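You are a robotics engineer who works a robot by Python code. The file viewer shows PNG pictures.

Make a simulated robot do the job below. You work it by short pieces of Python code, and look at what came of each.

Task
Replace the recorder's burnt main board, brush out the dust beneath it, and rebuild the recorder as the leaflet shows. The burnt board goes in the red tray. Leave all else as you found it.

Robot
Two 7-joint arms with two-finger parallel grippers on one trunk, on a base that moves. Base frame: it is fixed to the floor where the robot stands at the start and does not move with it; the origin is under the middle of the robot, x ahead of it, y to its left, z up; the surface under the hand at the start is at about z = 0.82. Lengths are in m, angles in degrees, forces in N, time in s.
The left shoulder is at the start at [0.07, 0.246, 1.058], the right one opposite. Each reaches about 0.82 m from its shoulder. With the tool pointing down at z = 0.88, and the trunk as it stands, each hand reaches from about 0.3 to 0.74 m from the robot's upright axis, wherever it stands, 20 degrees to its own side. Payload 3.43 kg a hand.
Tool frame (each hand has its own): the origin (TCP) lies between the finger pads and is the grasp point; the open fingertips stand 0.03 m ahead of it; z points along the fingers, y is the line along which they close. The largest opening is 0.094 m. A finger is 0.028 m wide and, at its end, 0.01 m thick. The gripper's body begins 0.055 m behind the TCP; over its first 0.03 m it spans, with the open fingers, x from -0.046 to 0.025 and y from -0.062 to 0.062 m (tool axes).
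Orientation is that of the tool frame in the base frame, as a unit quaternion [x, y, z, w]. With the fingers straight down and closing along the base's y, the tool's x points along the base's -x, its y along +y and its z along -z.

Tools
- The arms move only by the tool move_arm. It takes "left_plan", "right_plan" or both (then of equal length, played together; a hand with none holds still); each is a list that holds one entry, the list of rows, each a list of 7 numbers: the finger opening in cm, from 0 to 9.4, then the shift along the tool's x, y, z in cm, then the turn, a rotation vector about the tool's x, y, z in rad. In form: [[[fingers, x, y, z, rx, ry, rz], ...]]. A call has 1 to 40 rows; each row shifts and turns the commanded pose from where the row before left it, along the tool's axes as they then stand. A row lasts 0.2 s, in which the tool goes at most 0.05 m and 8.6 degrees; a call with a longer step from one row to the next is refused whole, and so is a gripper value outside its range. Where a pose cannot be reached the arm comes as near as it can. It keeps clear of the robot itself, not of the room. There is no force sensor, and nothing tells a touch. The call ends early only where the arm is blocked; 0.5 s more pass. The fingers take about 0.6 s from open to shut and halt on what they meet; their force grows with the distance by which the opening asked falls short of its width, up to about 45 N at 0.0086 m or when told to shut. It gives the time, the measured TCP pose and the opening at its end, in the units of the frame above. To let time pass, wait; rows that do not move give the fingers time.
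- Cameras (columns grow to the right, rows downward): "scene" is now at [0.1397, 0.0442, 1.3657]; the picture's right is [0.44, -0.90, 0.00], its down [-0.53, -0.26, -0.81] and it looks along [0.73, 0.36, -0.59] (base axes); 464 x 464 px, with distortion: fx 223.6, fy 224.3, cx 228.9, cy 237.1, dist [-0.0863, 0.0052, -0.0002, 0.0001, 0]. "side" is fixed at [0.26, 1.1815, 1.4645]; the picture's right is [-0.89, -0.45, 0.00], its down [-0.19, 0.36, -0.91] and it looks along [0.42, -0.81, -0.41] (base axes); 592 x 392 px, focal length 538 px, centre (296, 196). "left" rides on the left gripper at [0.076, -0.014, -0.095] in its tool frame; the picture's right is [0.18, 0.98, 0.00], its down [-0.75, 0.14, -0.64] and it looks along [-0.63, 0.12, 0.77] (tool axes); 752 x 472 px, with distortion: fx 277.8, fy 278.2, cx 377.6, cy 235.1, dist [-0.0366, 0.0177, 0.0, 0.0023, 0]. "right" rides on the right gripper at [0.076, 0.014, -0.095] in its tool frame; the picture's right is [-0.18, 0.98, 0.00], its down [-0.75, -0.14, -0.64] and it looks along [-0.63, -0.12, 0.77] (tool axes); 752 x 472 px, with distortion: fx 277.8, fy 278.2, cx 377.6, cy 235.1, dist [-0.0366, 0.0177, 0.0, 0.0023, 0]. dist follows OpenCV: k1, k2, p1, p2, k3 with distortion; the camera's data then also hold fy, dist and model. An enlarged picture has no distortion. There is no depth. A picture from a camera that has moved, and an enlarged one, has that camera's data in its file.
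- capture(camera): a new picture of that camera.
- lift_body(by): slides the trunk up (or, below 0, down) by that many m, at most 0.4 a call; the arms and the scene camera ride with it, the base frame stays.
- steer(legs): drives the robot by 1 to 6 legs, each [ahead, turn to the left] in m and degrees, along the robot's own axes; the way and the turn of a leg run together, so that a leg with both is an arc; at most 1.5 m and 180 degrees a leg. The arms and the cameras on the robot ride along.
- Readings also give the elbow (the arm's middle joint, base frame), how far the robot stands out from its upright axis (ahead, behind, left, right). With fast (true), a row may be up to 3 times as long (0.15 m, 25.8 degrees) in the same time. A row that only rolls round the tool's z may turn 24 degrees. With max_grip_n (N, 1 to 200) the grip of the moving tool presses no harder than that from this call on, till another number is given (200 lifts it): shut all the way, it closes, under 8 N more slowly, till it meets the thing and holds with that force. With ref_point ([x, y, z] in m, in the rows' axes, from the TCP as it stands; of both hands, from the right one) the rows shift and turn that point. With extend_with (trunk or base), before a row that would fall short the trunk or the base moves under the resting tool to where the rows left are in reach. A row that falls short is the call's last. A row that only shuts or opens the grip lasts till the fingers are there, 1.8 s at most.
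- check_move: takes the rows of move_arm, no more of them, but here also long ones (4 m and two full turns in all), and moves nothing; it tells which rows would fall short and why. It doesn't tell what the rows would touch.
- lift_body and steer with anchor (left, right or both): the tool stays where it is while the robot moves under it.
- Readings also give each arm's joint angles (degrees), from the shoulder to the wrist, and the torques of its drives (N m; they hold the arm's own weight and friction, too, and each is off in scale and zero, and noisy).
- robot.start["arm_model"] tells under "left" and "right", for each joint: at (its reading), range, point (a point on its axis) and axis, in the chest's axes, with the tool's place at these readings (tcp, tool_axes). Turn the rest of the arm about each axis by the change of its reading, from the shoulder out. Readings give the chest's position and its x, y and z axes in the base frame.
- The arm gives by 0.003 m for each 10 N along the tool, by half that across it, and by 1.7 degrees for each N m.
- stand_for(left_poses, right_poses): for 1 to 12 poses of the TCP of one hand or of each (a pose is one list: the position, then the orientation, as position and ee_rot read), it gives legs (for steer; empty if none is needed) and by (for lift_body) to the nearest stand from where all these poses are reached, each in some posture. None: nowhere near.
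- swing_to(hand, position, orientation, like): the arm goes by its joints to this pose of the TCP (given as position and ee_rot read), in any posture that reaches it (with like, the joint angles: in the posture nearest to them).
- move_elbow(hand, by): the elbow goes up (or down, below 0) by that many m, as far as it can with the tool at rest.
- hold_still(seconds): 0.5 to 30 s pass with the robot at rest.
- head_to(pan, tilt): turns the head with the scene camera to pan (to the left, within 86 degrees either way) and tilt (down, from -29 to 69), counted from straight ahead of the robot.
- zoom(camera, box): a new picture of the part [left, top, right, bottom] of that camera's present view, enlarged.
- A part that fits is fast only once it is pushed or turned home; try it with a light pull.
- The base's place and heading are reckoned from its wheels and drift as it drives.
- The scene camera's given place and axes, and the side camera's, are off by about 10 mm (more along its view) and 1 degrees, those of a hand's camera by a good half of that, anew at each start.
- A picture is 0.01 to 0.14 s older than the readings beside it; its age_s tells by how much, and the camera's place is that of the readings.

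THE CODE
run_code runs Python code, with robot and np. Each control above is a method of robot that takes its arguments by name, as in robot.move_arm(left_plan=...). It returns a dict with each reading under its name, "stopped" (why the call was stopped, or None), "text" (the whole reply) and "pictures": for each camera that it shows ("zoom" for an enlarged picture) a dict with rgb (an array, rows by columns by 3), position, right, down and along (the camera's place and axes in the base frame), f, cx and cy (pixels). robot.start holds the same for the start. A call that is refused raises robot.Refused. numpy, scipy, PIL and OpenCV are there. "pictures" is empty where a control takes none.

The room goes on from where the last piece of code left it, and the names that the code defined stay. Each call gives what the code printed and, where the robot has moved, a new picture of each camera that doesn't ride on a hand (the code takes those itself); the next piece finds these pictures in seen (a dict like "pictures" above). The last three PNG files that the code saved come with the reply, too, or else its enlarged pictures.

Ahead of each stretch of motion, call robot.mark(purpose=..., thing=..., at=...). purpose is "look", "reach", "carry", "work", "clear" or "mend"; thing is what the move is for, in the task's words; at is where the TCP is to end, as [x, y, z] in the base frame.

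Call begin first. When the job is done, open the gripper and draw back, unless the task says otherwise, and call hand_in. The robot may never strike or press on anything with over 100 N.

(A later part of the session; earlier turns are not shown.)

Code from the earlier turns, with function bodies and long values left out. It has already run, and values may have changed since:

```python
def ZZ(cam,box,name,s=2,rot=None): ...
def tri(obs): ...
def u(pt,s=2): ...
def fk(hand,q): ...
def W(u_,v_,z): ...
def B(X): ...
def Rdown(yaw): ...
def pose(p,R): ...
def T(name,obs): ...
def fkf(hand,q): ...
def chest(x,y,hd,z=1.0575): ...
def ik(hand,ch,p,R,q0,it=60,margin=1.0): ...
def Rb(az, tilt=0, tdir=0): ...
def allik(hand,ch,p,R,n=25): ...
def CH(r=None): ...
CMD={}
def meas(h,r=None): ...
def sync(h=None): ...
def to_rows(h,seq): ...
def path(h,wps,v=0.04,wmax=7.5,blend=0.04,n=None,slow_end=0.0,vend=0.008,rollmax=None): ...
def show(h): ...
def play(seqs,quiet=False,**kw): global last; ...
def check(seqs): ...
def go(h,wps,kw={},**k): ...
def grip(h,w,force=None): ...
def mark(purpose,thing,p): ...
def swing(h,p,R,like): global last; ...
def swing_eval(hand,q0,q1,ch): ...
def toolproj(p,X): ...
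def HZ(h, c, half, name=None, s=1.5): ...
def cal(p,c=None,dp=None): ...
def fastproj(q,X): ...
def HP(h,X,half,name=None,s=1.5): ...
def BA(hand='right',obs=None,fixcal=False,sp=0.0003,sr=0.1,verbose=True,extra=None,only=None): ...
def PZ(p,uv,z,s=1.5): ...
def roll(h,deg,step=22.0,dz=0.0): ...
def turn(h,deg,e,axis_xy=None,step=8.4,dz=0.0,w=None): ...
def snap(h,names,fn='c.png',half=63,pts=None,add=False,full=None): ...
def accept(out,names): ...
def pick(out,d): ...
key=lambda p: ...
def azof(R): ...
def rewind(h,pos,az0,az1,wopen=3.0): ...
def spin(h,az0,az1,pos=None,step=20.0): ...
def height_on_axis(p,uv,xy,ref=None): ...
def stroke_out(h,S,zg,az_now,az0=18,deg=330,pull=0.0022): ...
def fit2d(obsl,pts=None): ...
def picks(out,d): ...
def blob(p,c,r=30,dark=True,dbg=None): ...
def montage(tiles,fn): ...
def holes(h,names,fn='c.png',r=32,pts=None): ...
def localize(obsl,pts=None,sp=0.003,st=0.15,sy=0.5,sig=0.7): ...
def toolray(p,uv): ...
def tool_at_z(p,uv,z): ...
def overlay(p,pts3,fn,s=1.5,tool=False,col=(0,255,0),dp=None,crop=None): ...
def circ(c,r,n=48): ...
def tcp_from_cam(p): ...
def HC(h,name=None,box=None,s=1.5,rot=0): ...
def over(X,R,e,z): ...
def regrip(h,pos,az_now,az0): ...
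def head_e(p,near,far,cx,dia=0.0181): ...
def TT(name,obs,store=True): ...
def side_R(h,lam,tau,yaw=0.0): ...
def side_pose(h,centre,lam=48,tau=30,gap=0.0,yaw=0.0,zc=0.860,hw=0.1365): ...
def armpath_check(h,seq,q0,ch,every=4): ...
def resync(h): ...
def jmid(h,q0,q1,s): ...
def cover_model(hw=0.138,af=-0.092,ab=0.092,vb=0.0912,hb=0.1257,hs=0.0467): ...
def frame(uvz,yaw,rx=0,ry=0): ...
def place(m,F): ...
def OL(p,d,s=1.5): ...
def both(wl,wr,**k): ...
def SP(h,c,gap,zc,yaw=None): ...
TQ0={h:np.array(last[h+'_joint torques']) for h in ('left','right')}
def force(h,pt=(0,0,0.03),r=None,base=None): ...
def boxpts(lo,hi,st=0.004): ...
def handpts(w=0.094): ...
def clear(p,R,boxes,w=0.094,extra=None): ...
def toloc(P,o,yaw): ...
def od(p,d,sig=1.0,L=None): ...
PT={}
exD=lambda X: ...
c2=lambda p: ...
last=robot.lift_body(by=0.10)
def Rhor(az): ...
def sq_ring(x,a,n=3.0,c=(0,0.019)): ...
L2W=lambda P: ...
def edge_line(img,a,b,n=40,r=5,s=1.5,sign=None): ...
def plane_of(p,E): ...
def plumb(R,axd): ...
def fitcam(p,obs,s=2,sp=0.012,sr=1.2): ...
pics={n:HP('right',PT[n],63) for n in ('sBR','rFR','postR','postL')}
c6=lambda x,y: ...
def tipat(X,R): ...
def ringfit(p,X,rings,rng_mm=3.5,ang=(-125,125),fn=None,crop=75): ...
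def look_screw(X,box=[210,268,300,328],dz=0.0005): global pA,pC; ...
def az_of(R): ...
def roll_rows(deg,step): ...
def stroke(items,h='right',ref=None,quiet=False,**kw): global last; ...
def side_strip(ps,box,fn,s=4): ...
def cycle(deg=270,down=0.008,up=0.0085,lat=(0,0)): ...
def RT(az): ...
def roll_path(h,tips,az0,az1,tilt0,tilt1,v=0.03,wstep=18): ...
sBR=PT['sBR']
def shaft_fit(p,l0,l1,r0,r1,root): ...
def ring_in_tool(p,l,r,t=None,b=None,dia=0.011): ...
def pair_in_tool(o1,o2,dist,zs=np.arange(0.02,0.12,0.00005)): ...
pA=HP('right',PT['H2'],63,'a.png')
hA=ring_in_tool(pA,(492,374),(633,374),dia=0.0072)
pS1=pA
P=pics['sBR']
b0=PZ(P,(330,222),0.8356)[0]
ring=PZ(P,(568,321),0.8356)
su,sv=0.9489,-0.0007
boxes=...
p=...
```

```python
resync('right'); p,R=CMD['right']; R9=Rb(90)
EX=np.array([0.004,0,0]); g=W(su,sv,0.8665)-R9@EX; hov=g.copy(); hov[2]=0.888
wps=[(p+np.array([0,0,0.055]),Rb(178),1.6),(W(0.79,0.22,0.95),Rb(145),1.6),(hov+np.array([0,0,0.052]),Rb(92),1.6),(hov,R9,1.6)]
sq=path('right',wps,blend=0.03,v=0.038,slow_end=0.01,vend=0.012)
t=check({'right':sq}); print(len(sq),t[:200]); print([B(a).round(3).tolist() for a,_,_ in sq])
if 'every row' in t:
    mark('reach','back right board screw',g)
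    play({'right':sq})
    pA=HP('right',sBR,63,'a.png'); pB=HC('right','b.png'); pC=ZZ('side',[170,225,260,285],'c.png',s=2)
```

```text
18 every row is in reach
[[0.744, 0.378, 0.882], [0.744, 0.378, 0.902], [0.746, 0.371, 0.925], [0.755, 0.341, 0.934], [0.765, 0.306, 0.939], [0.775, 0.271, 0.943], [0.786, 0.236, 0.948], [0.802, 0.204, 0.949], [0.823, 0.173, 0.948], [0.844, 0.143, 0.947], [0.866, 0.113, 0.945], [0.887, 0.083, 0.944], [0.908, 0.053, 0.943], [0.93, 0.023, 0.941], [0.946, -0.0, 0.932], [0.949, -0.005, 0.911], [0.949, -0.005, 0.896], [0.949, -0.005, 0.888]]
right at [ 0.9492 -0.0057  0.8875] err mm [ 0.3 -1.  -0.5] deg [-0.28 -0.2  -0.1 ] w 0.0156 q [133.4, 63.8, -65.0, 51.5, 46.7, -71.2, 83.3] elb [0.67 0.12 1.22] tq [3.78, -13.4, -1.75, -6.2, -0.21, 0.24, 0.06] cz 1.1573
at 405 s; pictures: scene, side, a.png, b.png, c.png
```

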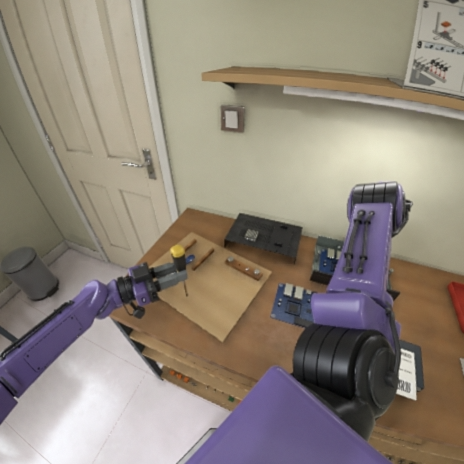

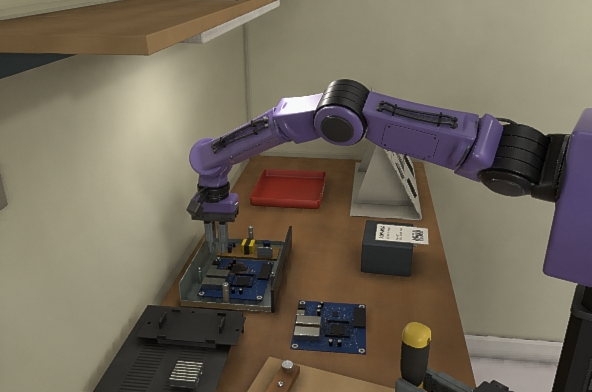

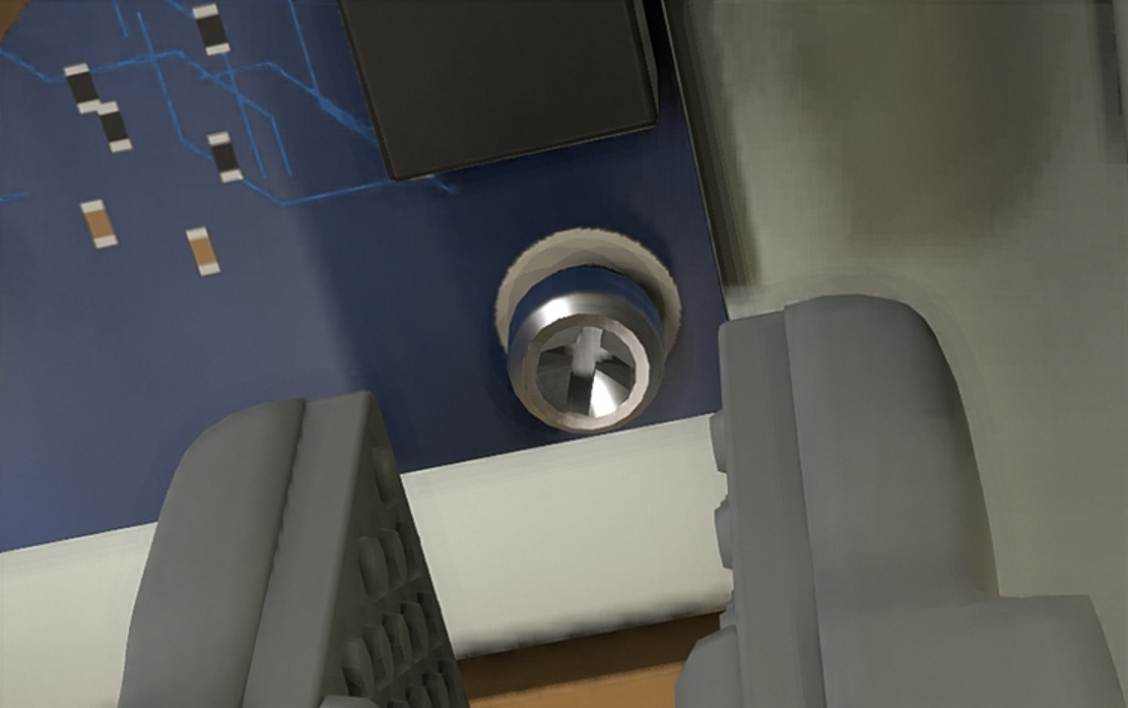

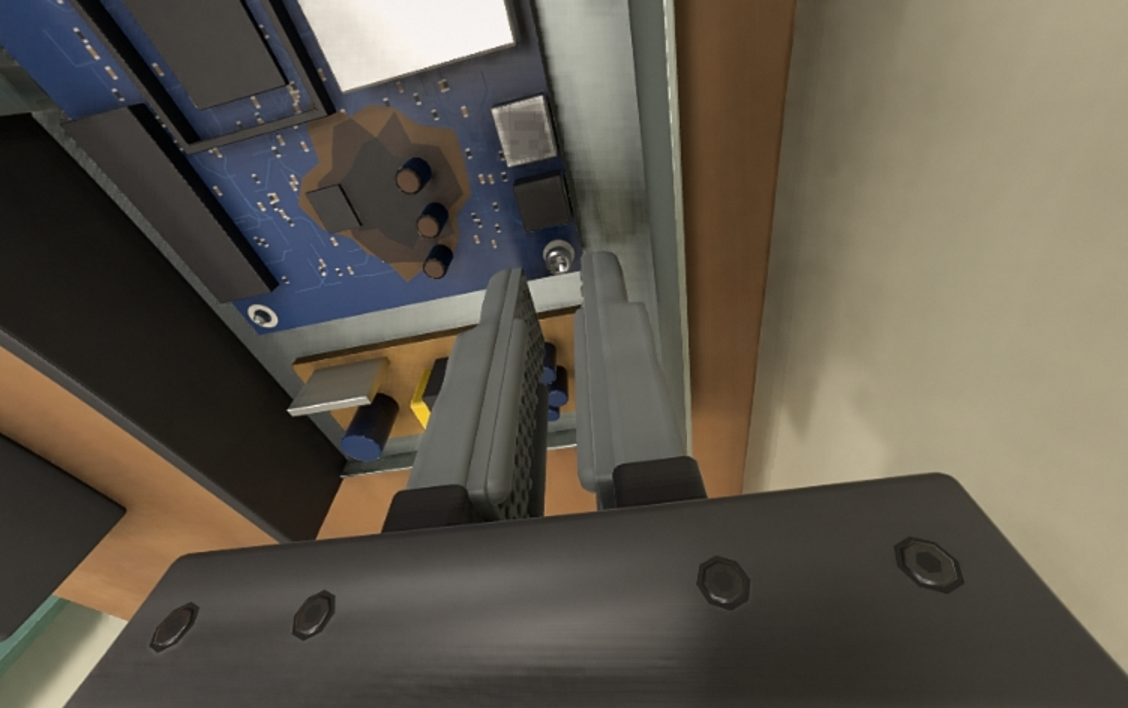

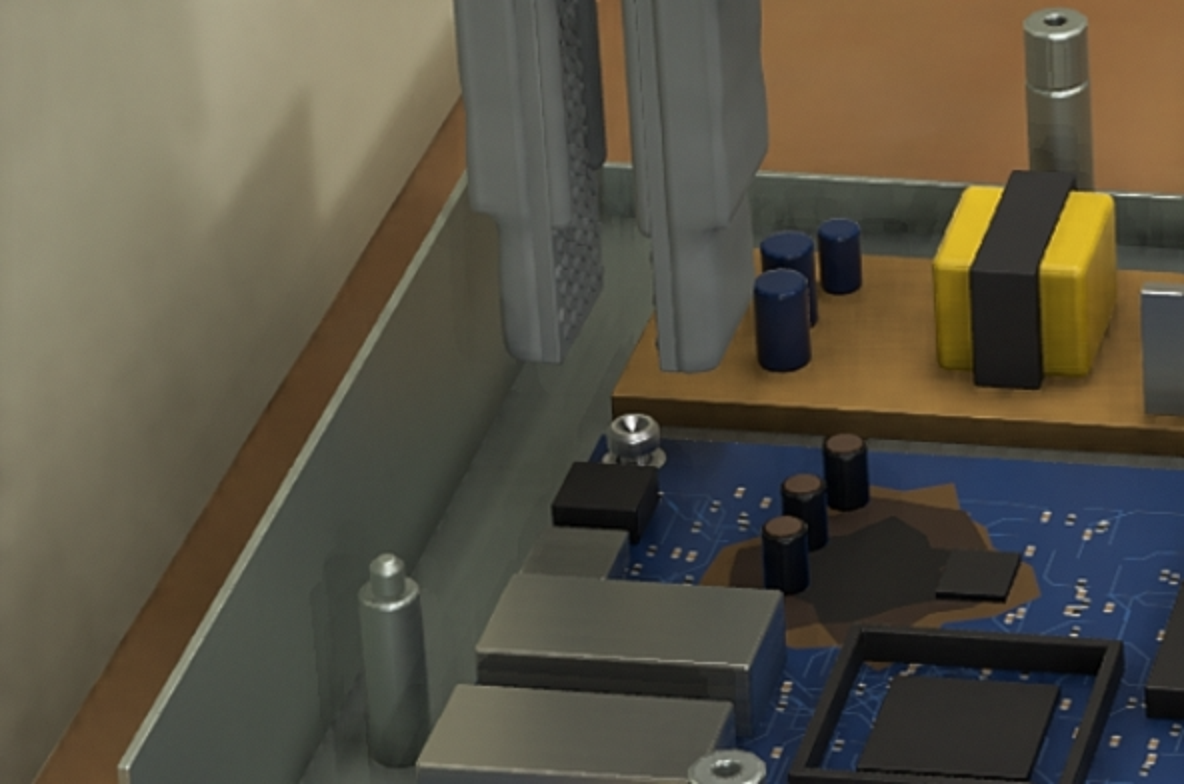

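```python
pad=ring_in_tool(pA,(495,312),(681,312)); print('pad',pad.round(4),'head',tool_at_z(pA,u((587,374),1.5),pad[2]-0.0065).round(4))
print('conn',tool_at_z(pA,u((393,179),1.5),pad[2]-0.007).round(4),tool_at_z(pA,u((657,126),1.5),pad[2]-0.007).round(4))
print('wall top inner',[tool_at_z(pB,u(k,1.5),pad[2]-0.0425).round(4) for k in ((675,200),(683,350))])
```

```text
pad [ 0.0046 -0.0002  0.0537] head [ 0.0039 -0.0003  0.0472]
conn [ 0.0176 -0.0081  0.0467] [0.0176 0.0065 0.0467]
wall top inner [array([0.0323, 0.0325, 0.0112]), array([-0.0113,  0.0331,  0.0112])]
at 405 s; pictures: none, as the robot has not moved
```

```python
pF=HP('right',PT['rFR'],63)
t,R=pF['tcp']
def padfit(p,X,fn=None):
    Y,s=ringfit(p,X,[(0.0055,X[2],1)],ang=(-180,180),fn=fn,crop=90); return fastproj(cal(p),Y)[0]
k1=padfit(pF,PT['rFR'],'a.png')
Y,s=ringfit(pA,W(su,sv,0.8356),[(0.0055,0.8356,1)],ang=(-95,95),fn='b.png',crop=90); k2=fastproj(cal(pA),Y)[0]
a,b=pair_in_tool((pF,'',k1),(pA,'',k2),0.120); print(a.round(4),b.round(4),B(t))
```

```text
[ 0.0028 -0.1203  0.0534] [ 0.0046 -0.0003  0.0534] [ 0.9495 -0.0052  0.8886]
at 405 s; pictures: a.png, b.png
```

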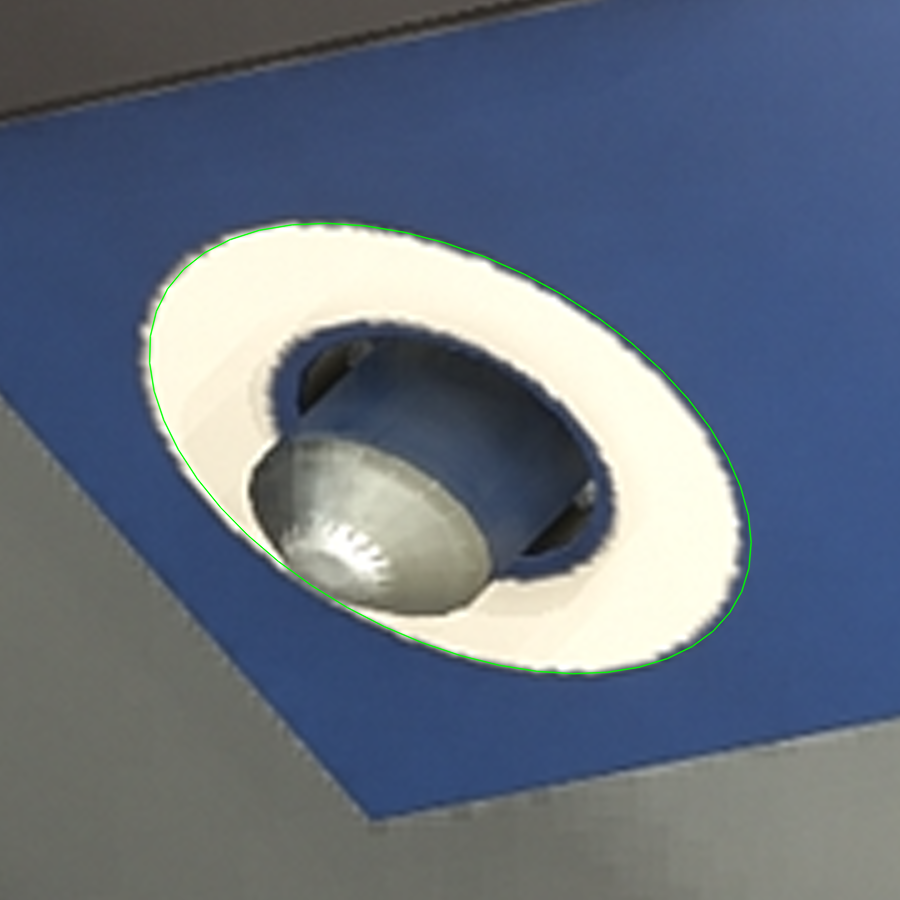

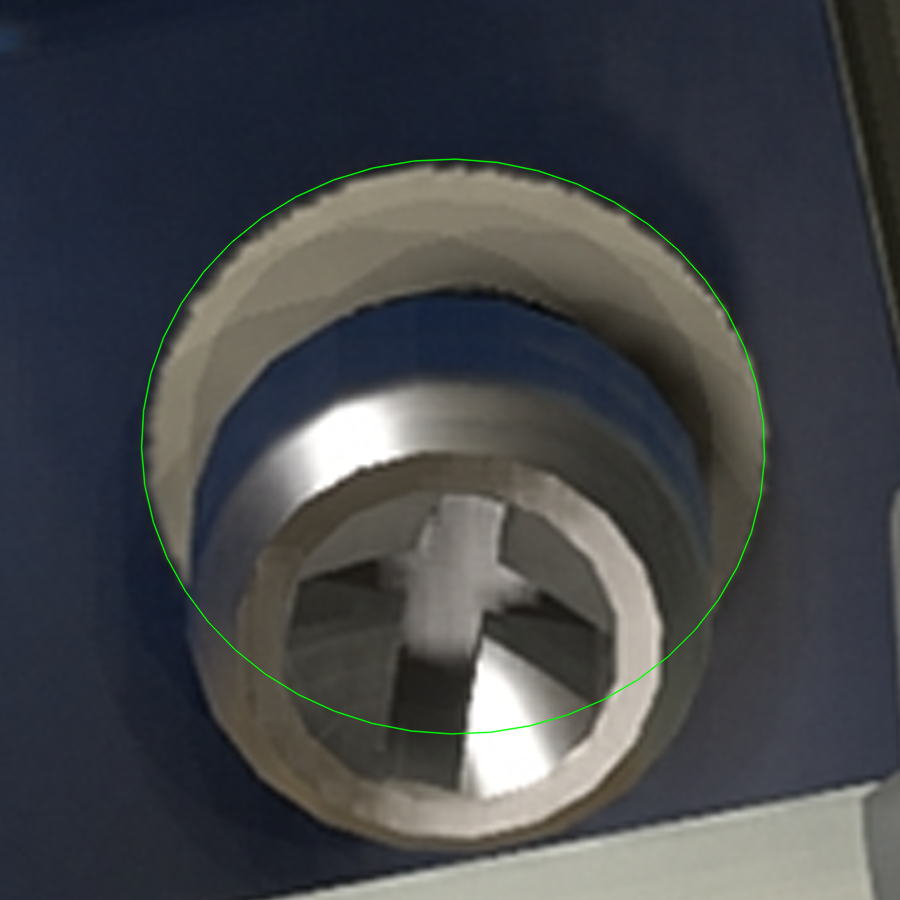

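```python
p,R=CMD['right']; g=p+R@np.array([0.0,-0.0003,0.0215])
play({'right':path('right',[(g,R,1.5)],v=0.012,slow_end=0.004,vend=0.003)})
pA=HP('right',sBR,63,'a.png')
play({'right':[(g,R,0.0)]},max_grip_n=20)
if 0.007<last['right_width']<0.009:
    mark('carry','back right board screw',np.array([*PT['H3'][:2],0.874]))
    go('right',[(g+np.array([0,0,0.02]),R,0)],v=0.008)
pB=HP('right',CMD['right'][0]+R@np.array([0.004,0,0.03]),63,'b.png'); pC=ZZ('side',[170,225,260,285],'c.png',s=2)
```

```text
right at [ 0.9473 -0.0062  0.8665] err mm [-1.3 -1.5  0. ] deg [-0.28 -0.2  -0.1 ] w 0.0156 q [130.3, 66.2, -60.8, 50.0, 44.9, -69.2, 83.2] elb [0.67 0.12 1.21] tq [3.45, -11.79, -1.21, -6.33, -0.2, 0.19, 0.02] cz 1.1573
right at [ 0.9482 -0.0049  0.8669] err mm [-0.4 -0.2  0.4] deg [-0.25 -0.04 -0.1 ] w 0.0077 q [130.1, 66.3, -60.5, 49.8, 44.8, -69.3, 83.4] elb [0.67 0.11 1.21] tq [3.41, -11.79, -1.3, -6.76, -0.27, 0.02, 0.21] cz 1.1573
right at [ 0.9477 -0.0063  0.8875] err mm [-0.9 -1.6  1. ] deg [-0.28 -0.2  -0.1 ] w 0.0077 q [133.4, 63.9, -64.9, 51.5, 46.5, -71.0, 83.2] elb [0.67 0.12 1.22] tq [3.25, -13.01, -1.83, -6.3, -0.15, 0.04, 0.2] cz 1.1573
at 408 s; pictures: scene, side, a.png, b.png, c.png
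```

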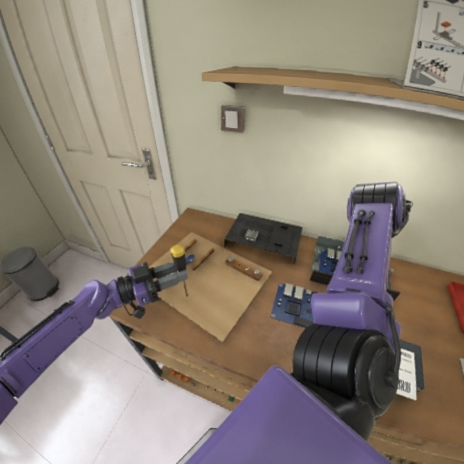

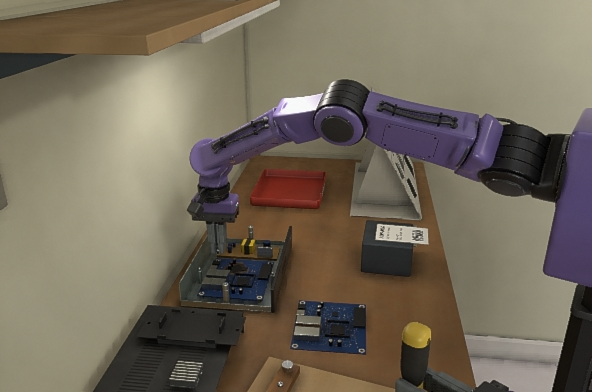

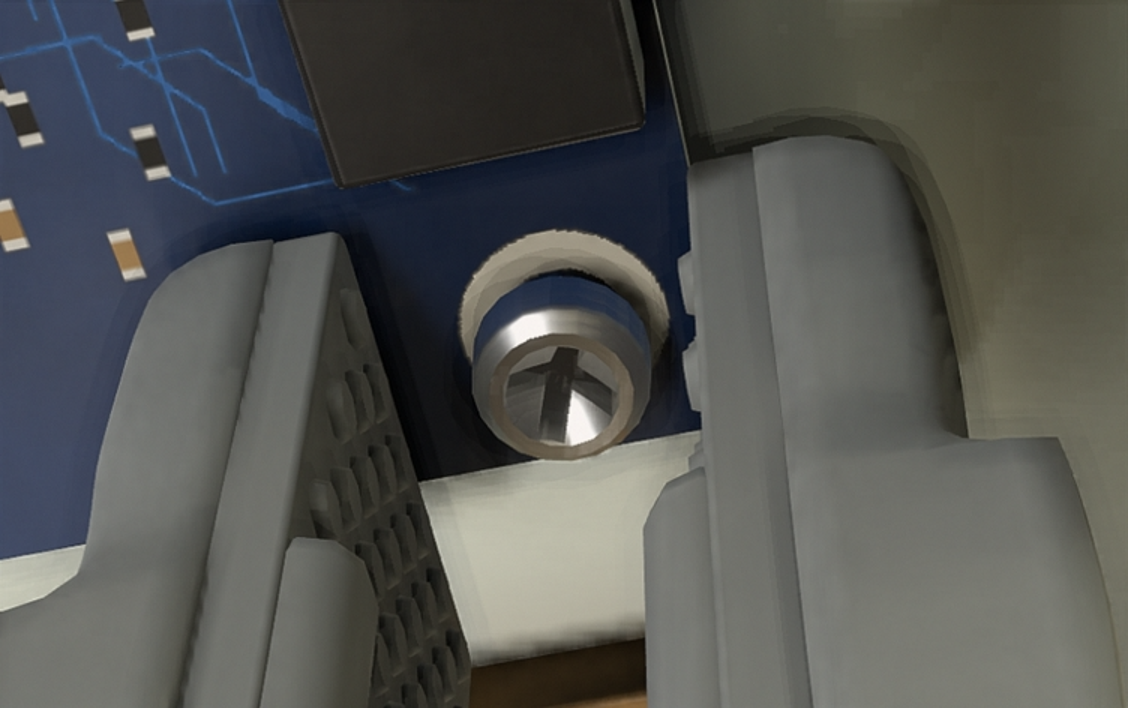

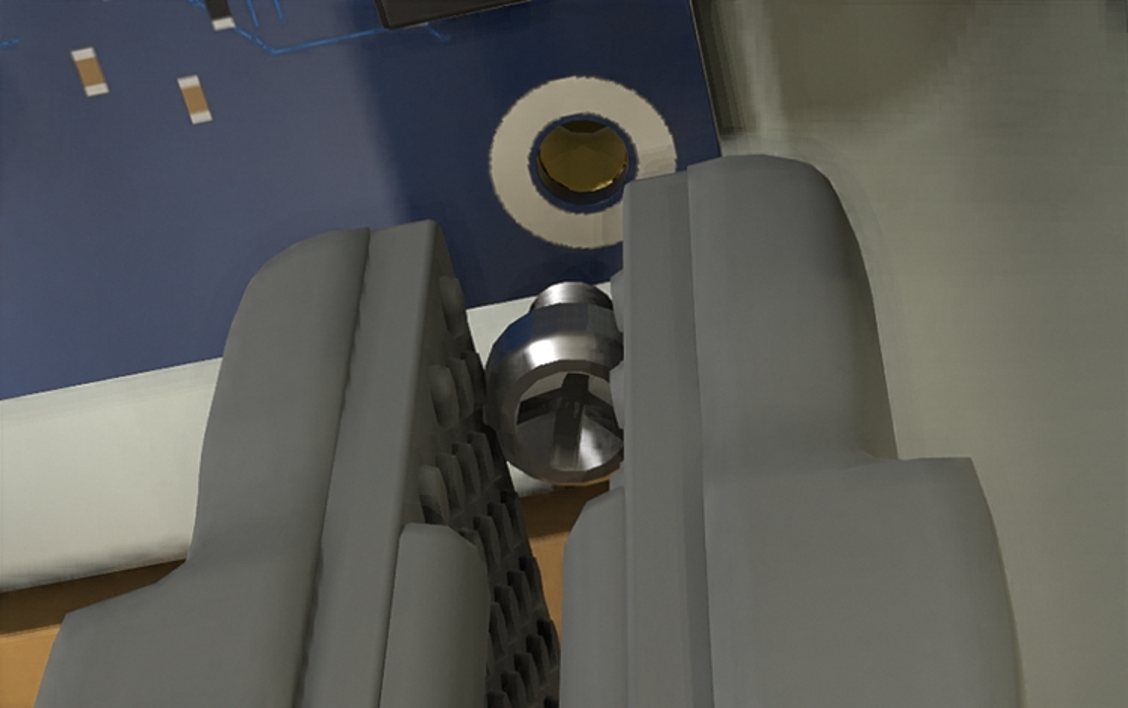

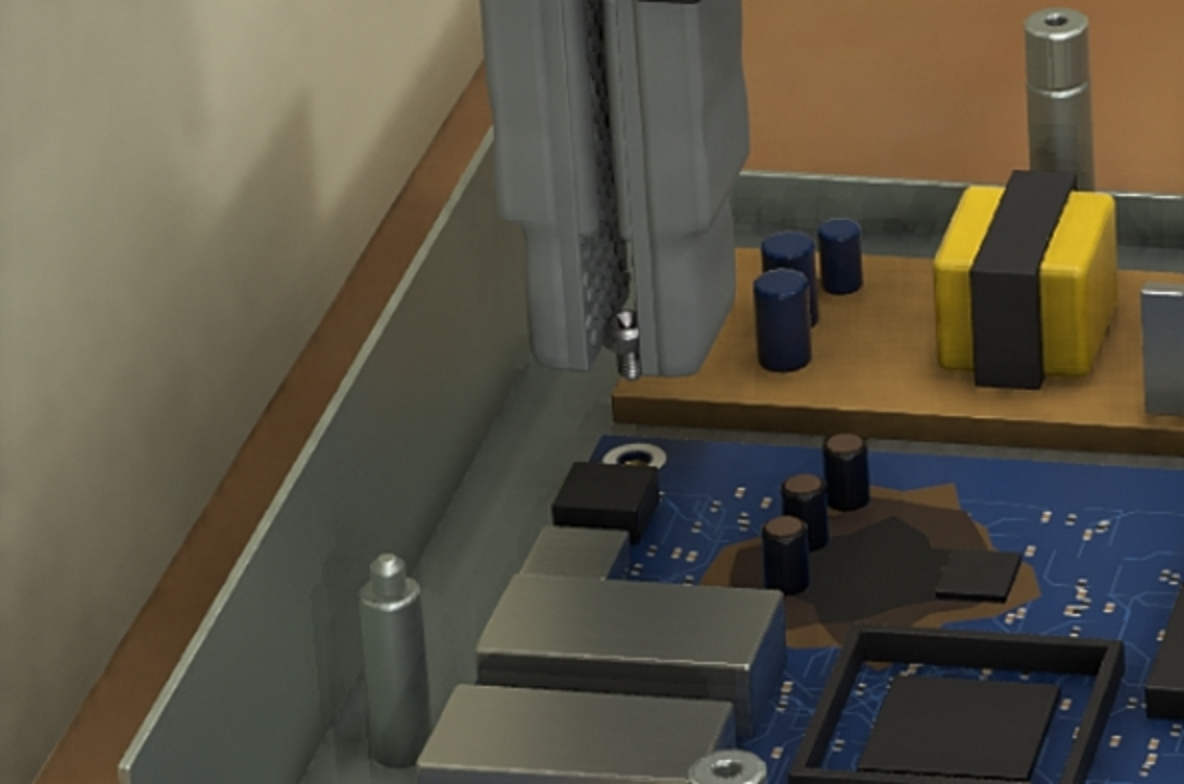

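```python
pad=ring_in_tool(pA,(458,322),(669,322)); print('pad',pad.round(4))
hz=pad[2]-0.0065; hd=tool_at_z(pB,u((570,421),1.5),hz); print('head',hd.round(4))
for dz in (0.0095,0.0105,0.0115): print(tool_at_z(pB,u((571,281),1.5),hz+dz).round(4))
resync('right'); p,R=CMD['right']; E2=np.array([hd[0]+0.0002,0,hz+0.0103])
hov=PT['H3']-R9@E2+np.array([0,0,0.009])
wps=[(np.array([p[0],p[1],0.94]),R9,0),(W(0.79,0.22,0.945),R9,0),(np.array([hov[0],hov[1],0.925]),R9,0),(hov,R9,0)]
sq=path('right',wps,blend=0.025,v=0.038,slow_end=0.01,vend=0.012)
t=check({'right':sq}); print(len(sq),t[:200])
if 'every row' in t:
    play({'right':sq})
    pA=HP('right',PT['H3'],63,'a.png'); pB=HC('right','b.png')
```

```text
pad [0.0052 0.0006 0.0325]
head [ 0.0035 -0.0003  0.026 ]
[0.0062 0.0002 0.0355]
[0.0057 0.0001 0.0365]
[ 0.0052 -0.      0.0375]
18 every row is in reach
right at [0.7541 0.4097 0.8914] err mm [0.5 1.3 2.7] deg [ 0.25  0.04 -0.1 ] w 0.0077 q [125.9, 0.9, -38.2, 98.9, 59.5, -50.6, 106.8] elb [0.51 0.37 1.31] tq [13.94, -2.62, -3.08, -3.77, -0.14, 0.24, 0.14] cz 1.1584
at 412 s; pictures: scene, side, a.png, b.png
```

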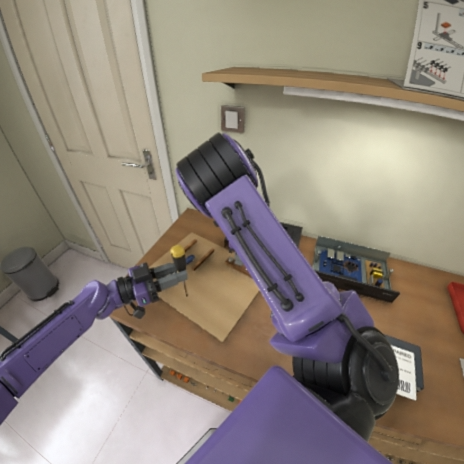

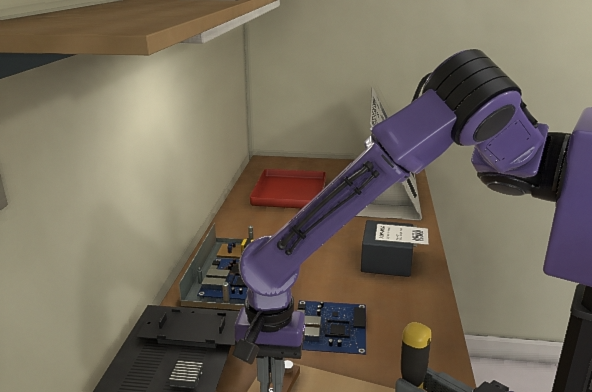

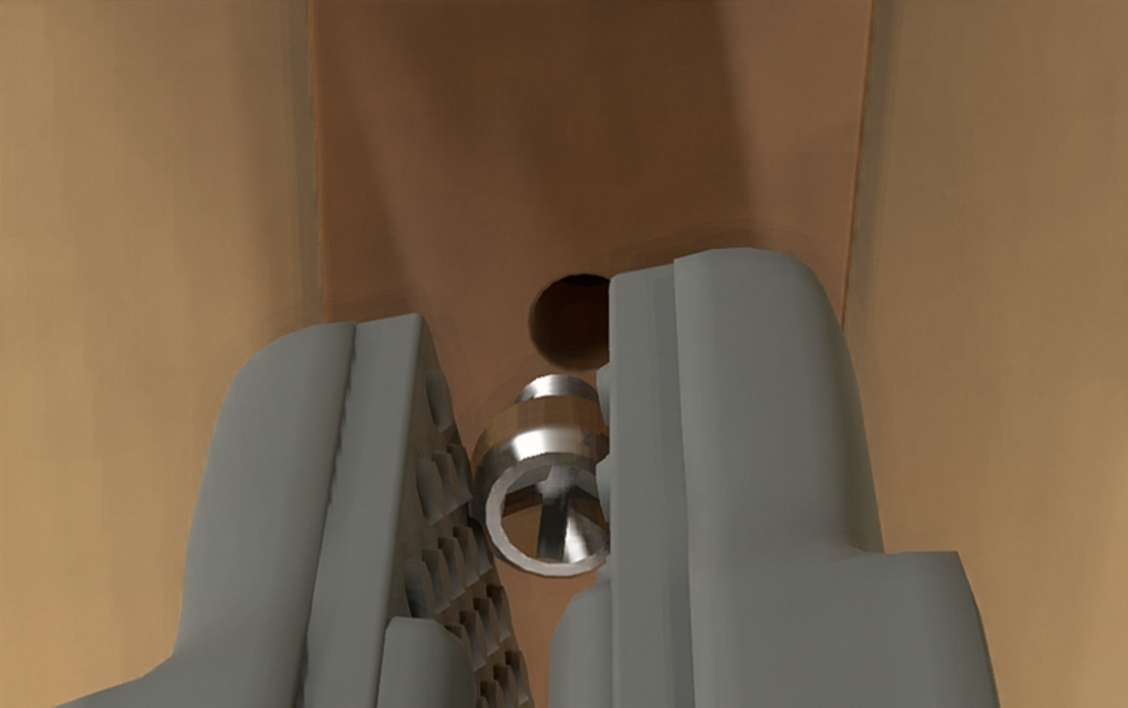

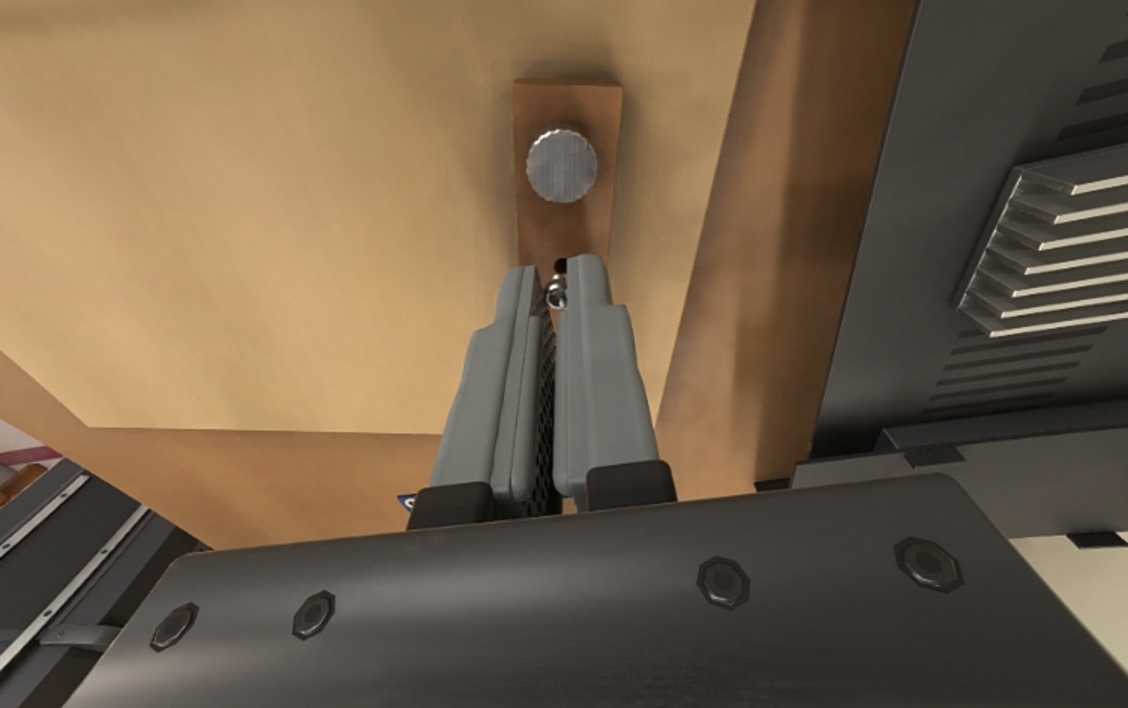

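```python
t,R=pA['tcp']; print(B(t))
for z in (0.046,0.047,0.048):
    l0,l1,r0=[tool_at_z(pA,u(k,1.5),z) for k in ((313,20),(323,310),(859,170))]; d=(l1-l0)/np.linalg.norm(l1-l0)
    print(z,np.linalg.norm(np.cross(r0-l0,d)).round(5),tool_at_z(pA,u((582,321),1.5),z).round(4))
l0,l1,r0=[tool_at_z(pS1,u(k,1.5),0.031) for k in ((100,74),(1000,97),(550,562))]; d=(l1-l0)/np.linalg.norm(l1-l0); print('width at release',np.linalg.norm(np.cross(r0-l0,d)))
```

```text
[0.7542 0.411  0.8909]
0.046 0.02942 [0.0037 0.001  0.046 ]
0.047 0.02965 [0.0032 0.0009 0.047 ]
0.048 0.02988 [0.0027 0.0007 0.048 ]
width at release 0.029604071994683824
at 412 s; pictures: none, as the robot has not moved
```

```python
p,R=CMD['right']; g=p+R@np.array([-0.0007,0.0008,0.009])
play({'right':path('right',[(p+R@np.array([-0.0007,0.0008,0.004]),R,0),(g,R,0)],v=0.005,blend=0.002)})
pA=HP('right',PT['H3'],63,'a.png'); TQ0['right']=np.array(last['right_joint torques'])
```

```text
right at [0.7545 0.4094 0.8814] err mm [0.1 1.7 1.7] deg [ 0.25  0.04 -0.1 ] w 0.0077 q [124.9, 1.7, -37.7, 98.5, 59.7, -49.5, 106.0] elb [0.51 0.37 1.31] tq [13.64, -2.67, -3.32, -4.25, -0.18, 0.16, 0.09] cz 1.1584
at 413 s; pictures: scene, side, a.png
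```

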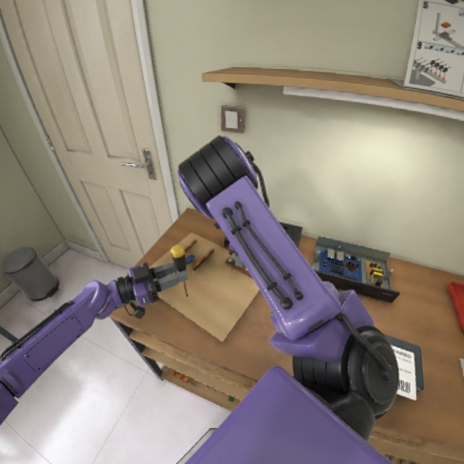

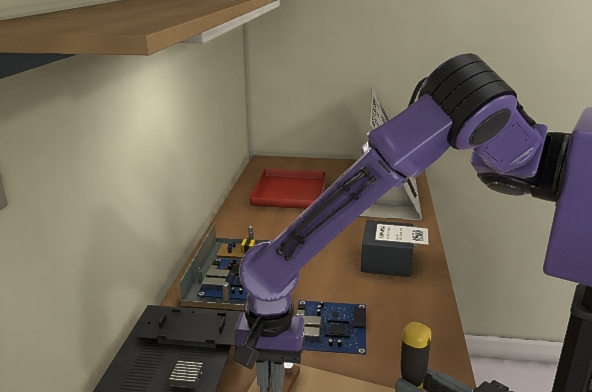

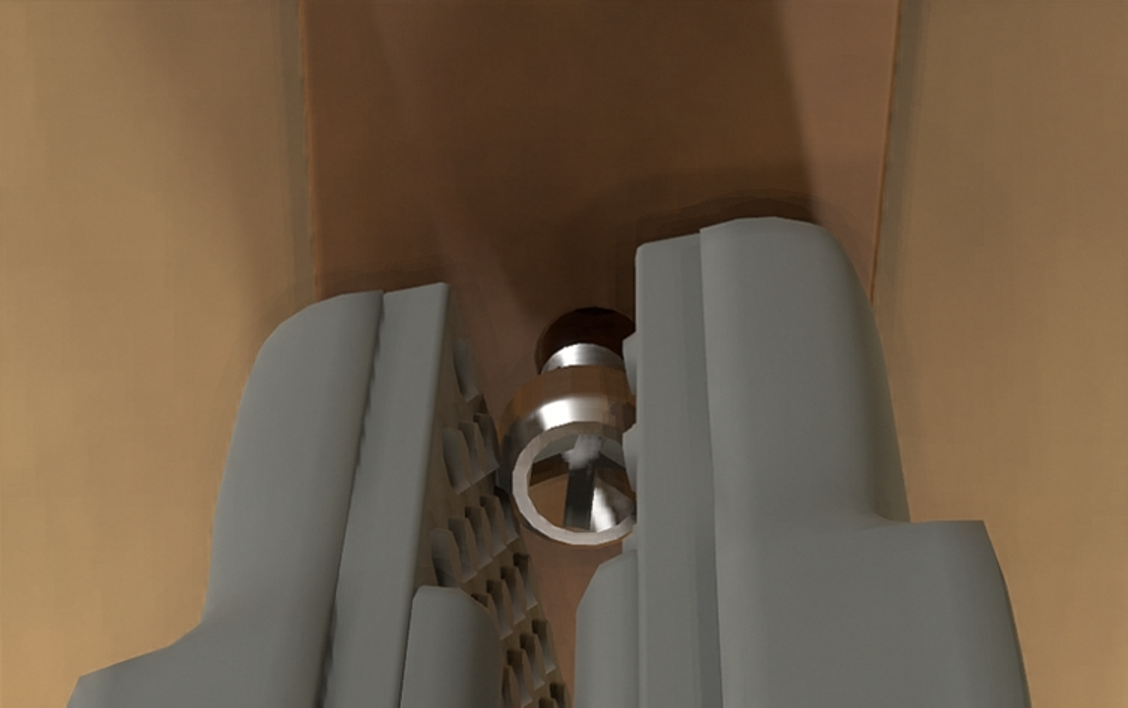

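```python
p,R=CMD['right']; g=p+R@np.array([0,0.0003,0.0068])
play({'right':[(p+R@np.array([0,0.0003,0.0015]),R,0),(p+R@np.array([0,0.0003,0.004]),R,0),(p+R@np.array([0,0.0003,0.006]),R,0),(g,R,0)]})
f=force('right'); print(f); pA=HP('right',PT['H3'],63,'a.png')
hd2=None
if f[2]>-5:
    mark('clear','back right board screw',g+np.array([0,0,0.05]))
    grip('right',1.6)
    pS2=HP('right',PT['H3'],63,'b.png')
print({k:robot.start[k] for k in robot.start if 'stands' in k or 'travel' in k})
```

```text
right at [0.7556 0.4084 0.8766] err mm [0.9 0.7 3.7] deg [ 0.32 -0.06 -0.1 ] w 0.0077 q [124.0, 2.2, -37.3, 98.1, 59.8, -48.7, 105.5] elb [0.52 0.37 1.3 ] tq [13.9, -2.33, -3.58, -4.08, -0.22, 0.13, 0.17] cz 1.1584
[-0.  -0.4  0.6]
right at [0.756  0.4086 0.8761] err mm [1.3 0.9 3.2] deg [ 0.25  0.04 -0.1 ] w 0.0155 q [123.9, 2.2, -37.3, 98.0, 59.7, -48.7, 105.6] elb [0.52 0.37 1.3 ] tq [14.37, -2.46, -3.2, -4.51, -0.18, 0.23, 0.19] cz 1.1584
{'trunk travel left (down, up)': [-0.638, 0.202], 'stands out': [0.613, 0.272, 0.455, 0.333]}
at 415 s; pictures: scene, side, a.png, b.png
```

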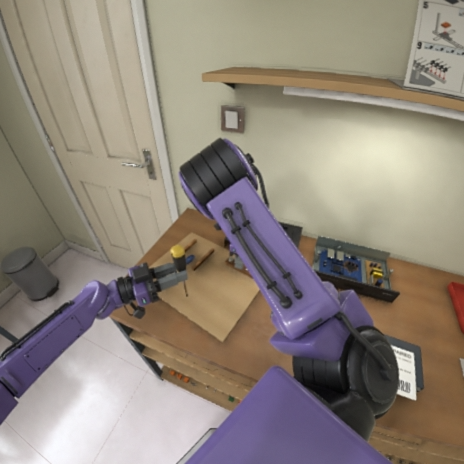

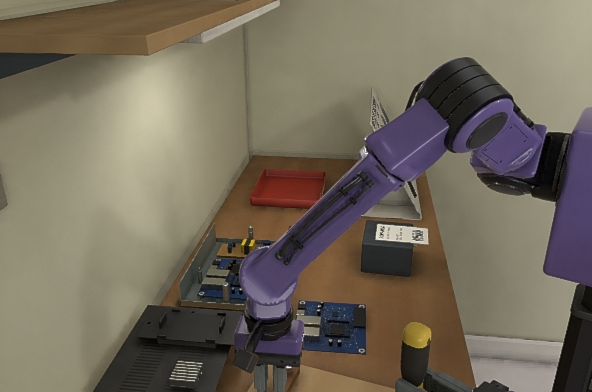

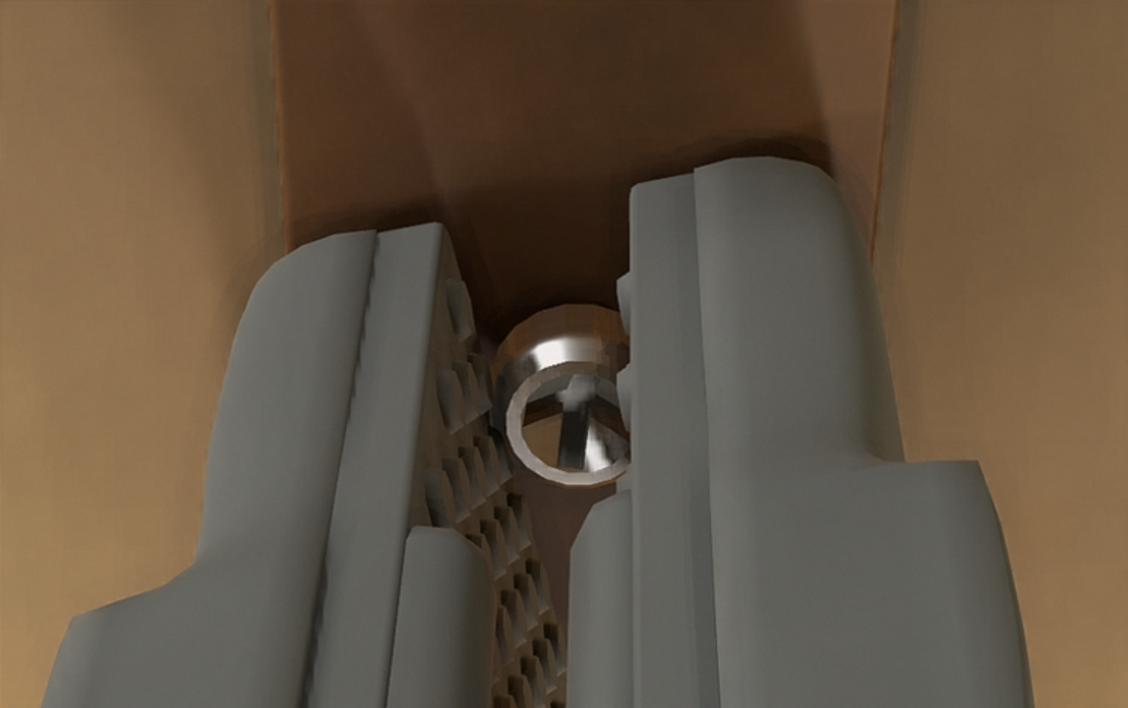

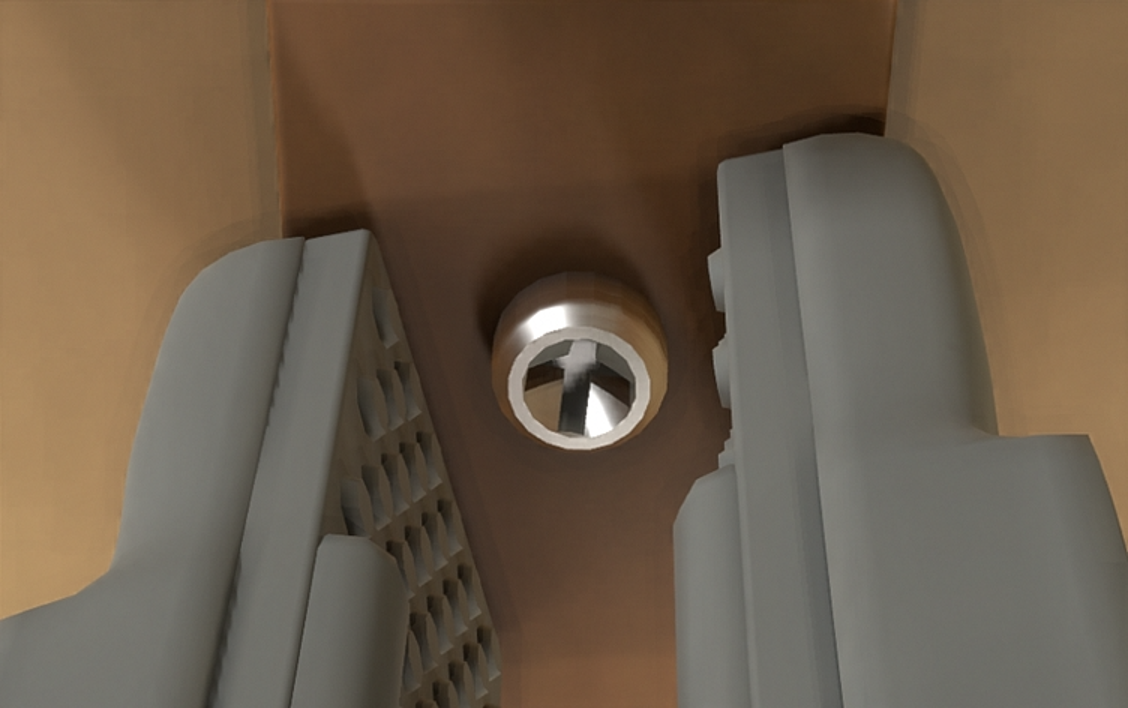

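```python
resync('right'); p,R=CMD['right']; RB=Rb(180.45)
GB=W(0.9245,0.0896,0.869); hov=GB+np.array([0,0,0.024])
wps=[(p+np.array([0,0,0.06]),Rb(93),1.6),(W(0.80,0.22,0.955),Rb(150),5.0),(hov+np.array([0,0,0.05]),RB,7.0),(hov,RB,7.0)]
sq=path('right',wps,blend=0.03,v=0.038,slow_end=0.01,vend=0.012)
t=check({'right':sq}); print(len(sq),t[:200]); print([B(a).round(3).tolist() for a,_,_ in sq])
if 'every row' in t:
    mark('reach','burnt main board',GB)
    play({'right':sq})
    pB=HC('right','a.png'); pC=ZZ('side',[170,235,290,315],'b.png',s=2)
```

```text
19 every row is in reach
[[0.755, 0.408, 0.883], [0.755, 0.408, 0.902], [0.756, 0.404, 0.926], [0.76, 0.387, 0.938], [0.766, 0.363, 0.94], [0.772, 0.339, 0.943], [0.777, 0.315, 0.945], [0.783, 0.291, 0.948], [0.789, 0.267, 0.95], [0.794, 0.244, 0.953], [0.804, 0.219, 0.954], [0.825, 0.193, 0.953], [0.851, 0.167, 0.95], [0.876, 0.14, 0.948], [0.901, 0.114, 0.945], [0.921, 0.094, 0.936], [0.924, 0.09, 0.916], [0.924, 0.09, 0.901], [0.924, 0.09, 0.893]]
right at [0.924  0.0898 0.8932] err mm [-0.5  0.2  0.2] deg [ 0.    0.   -0.02] w 0.0699 q [147.7, 54.1, -58.2, 69.9, 22.4, -58.6, 4.7] elb [0.65 0.14 1.27] tq [5.31, -14.53, 0.57, -5.92, -0.23, 0.24, 0.16] cz 1.1572
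at 419 s; pictures: scene, side, a.png, b.png
```

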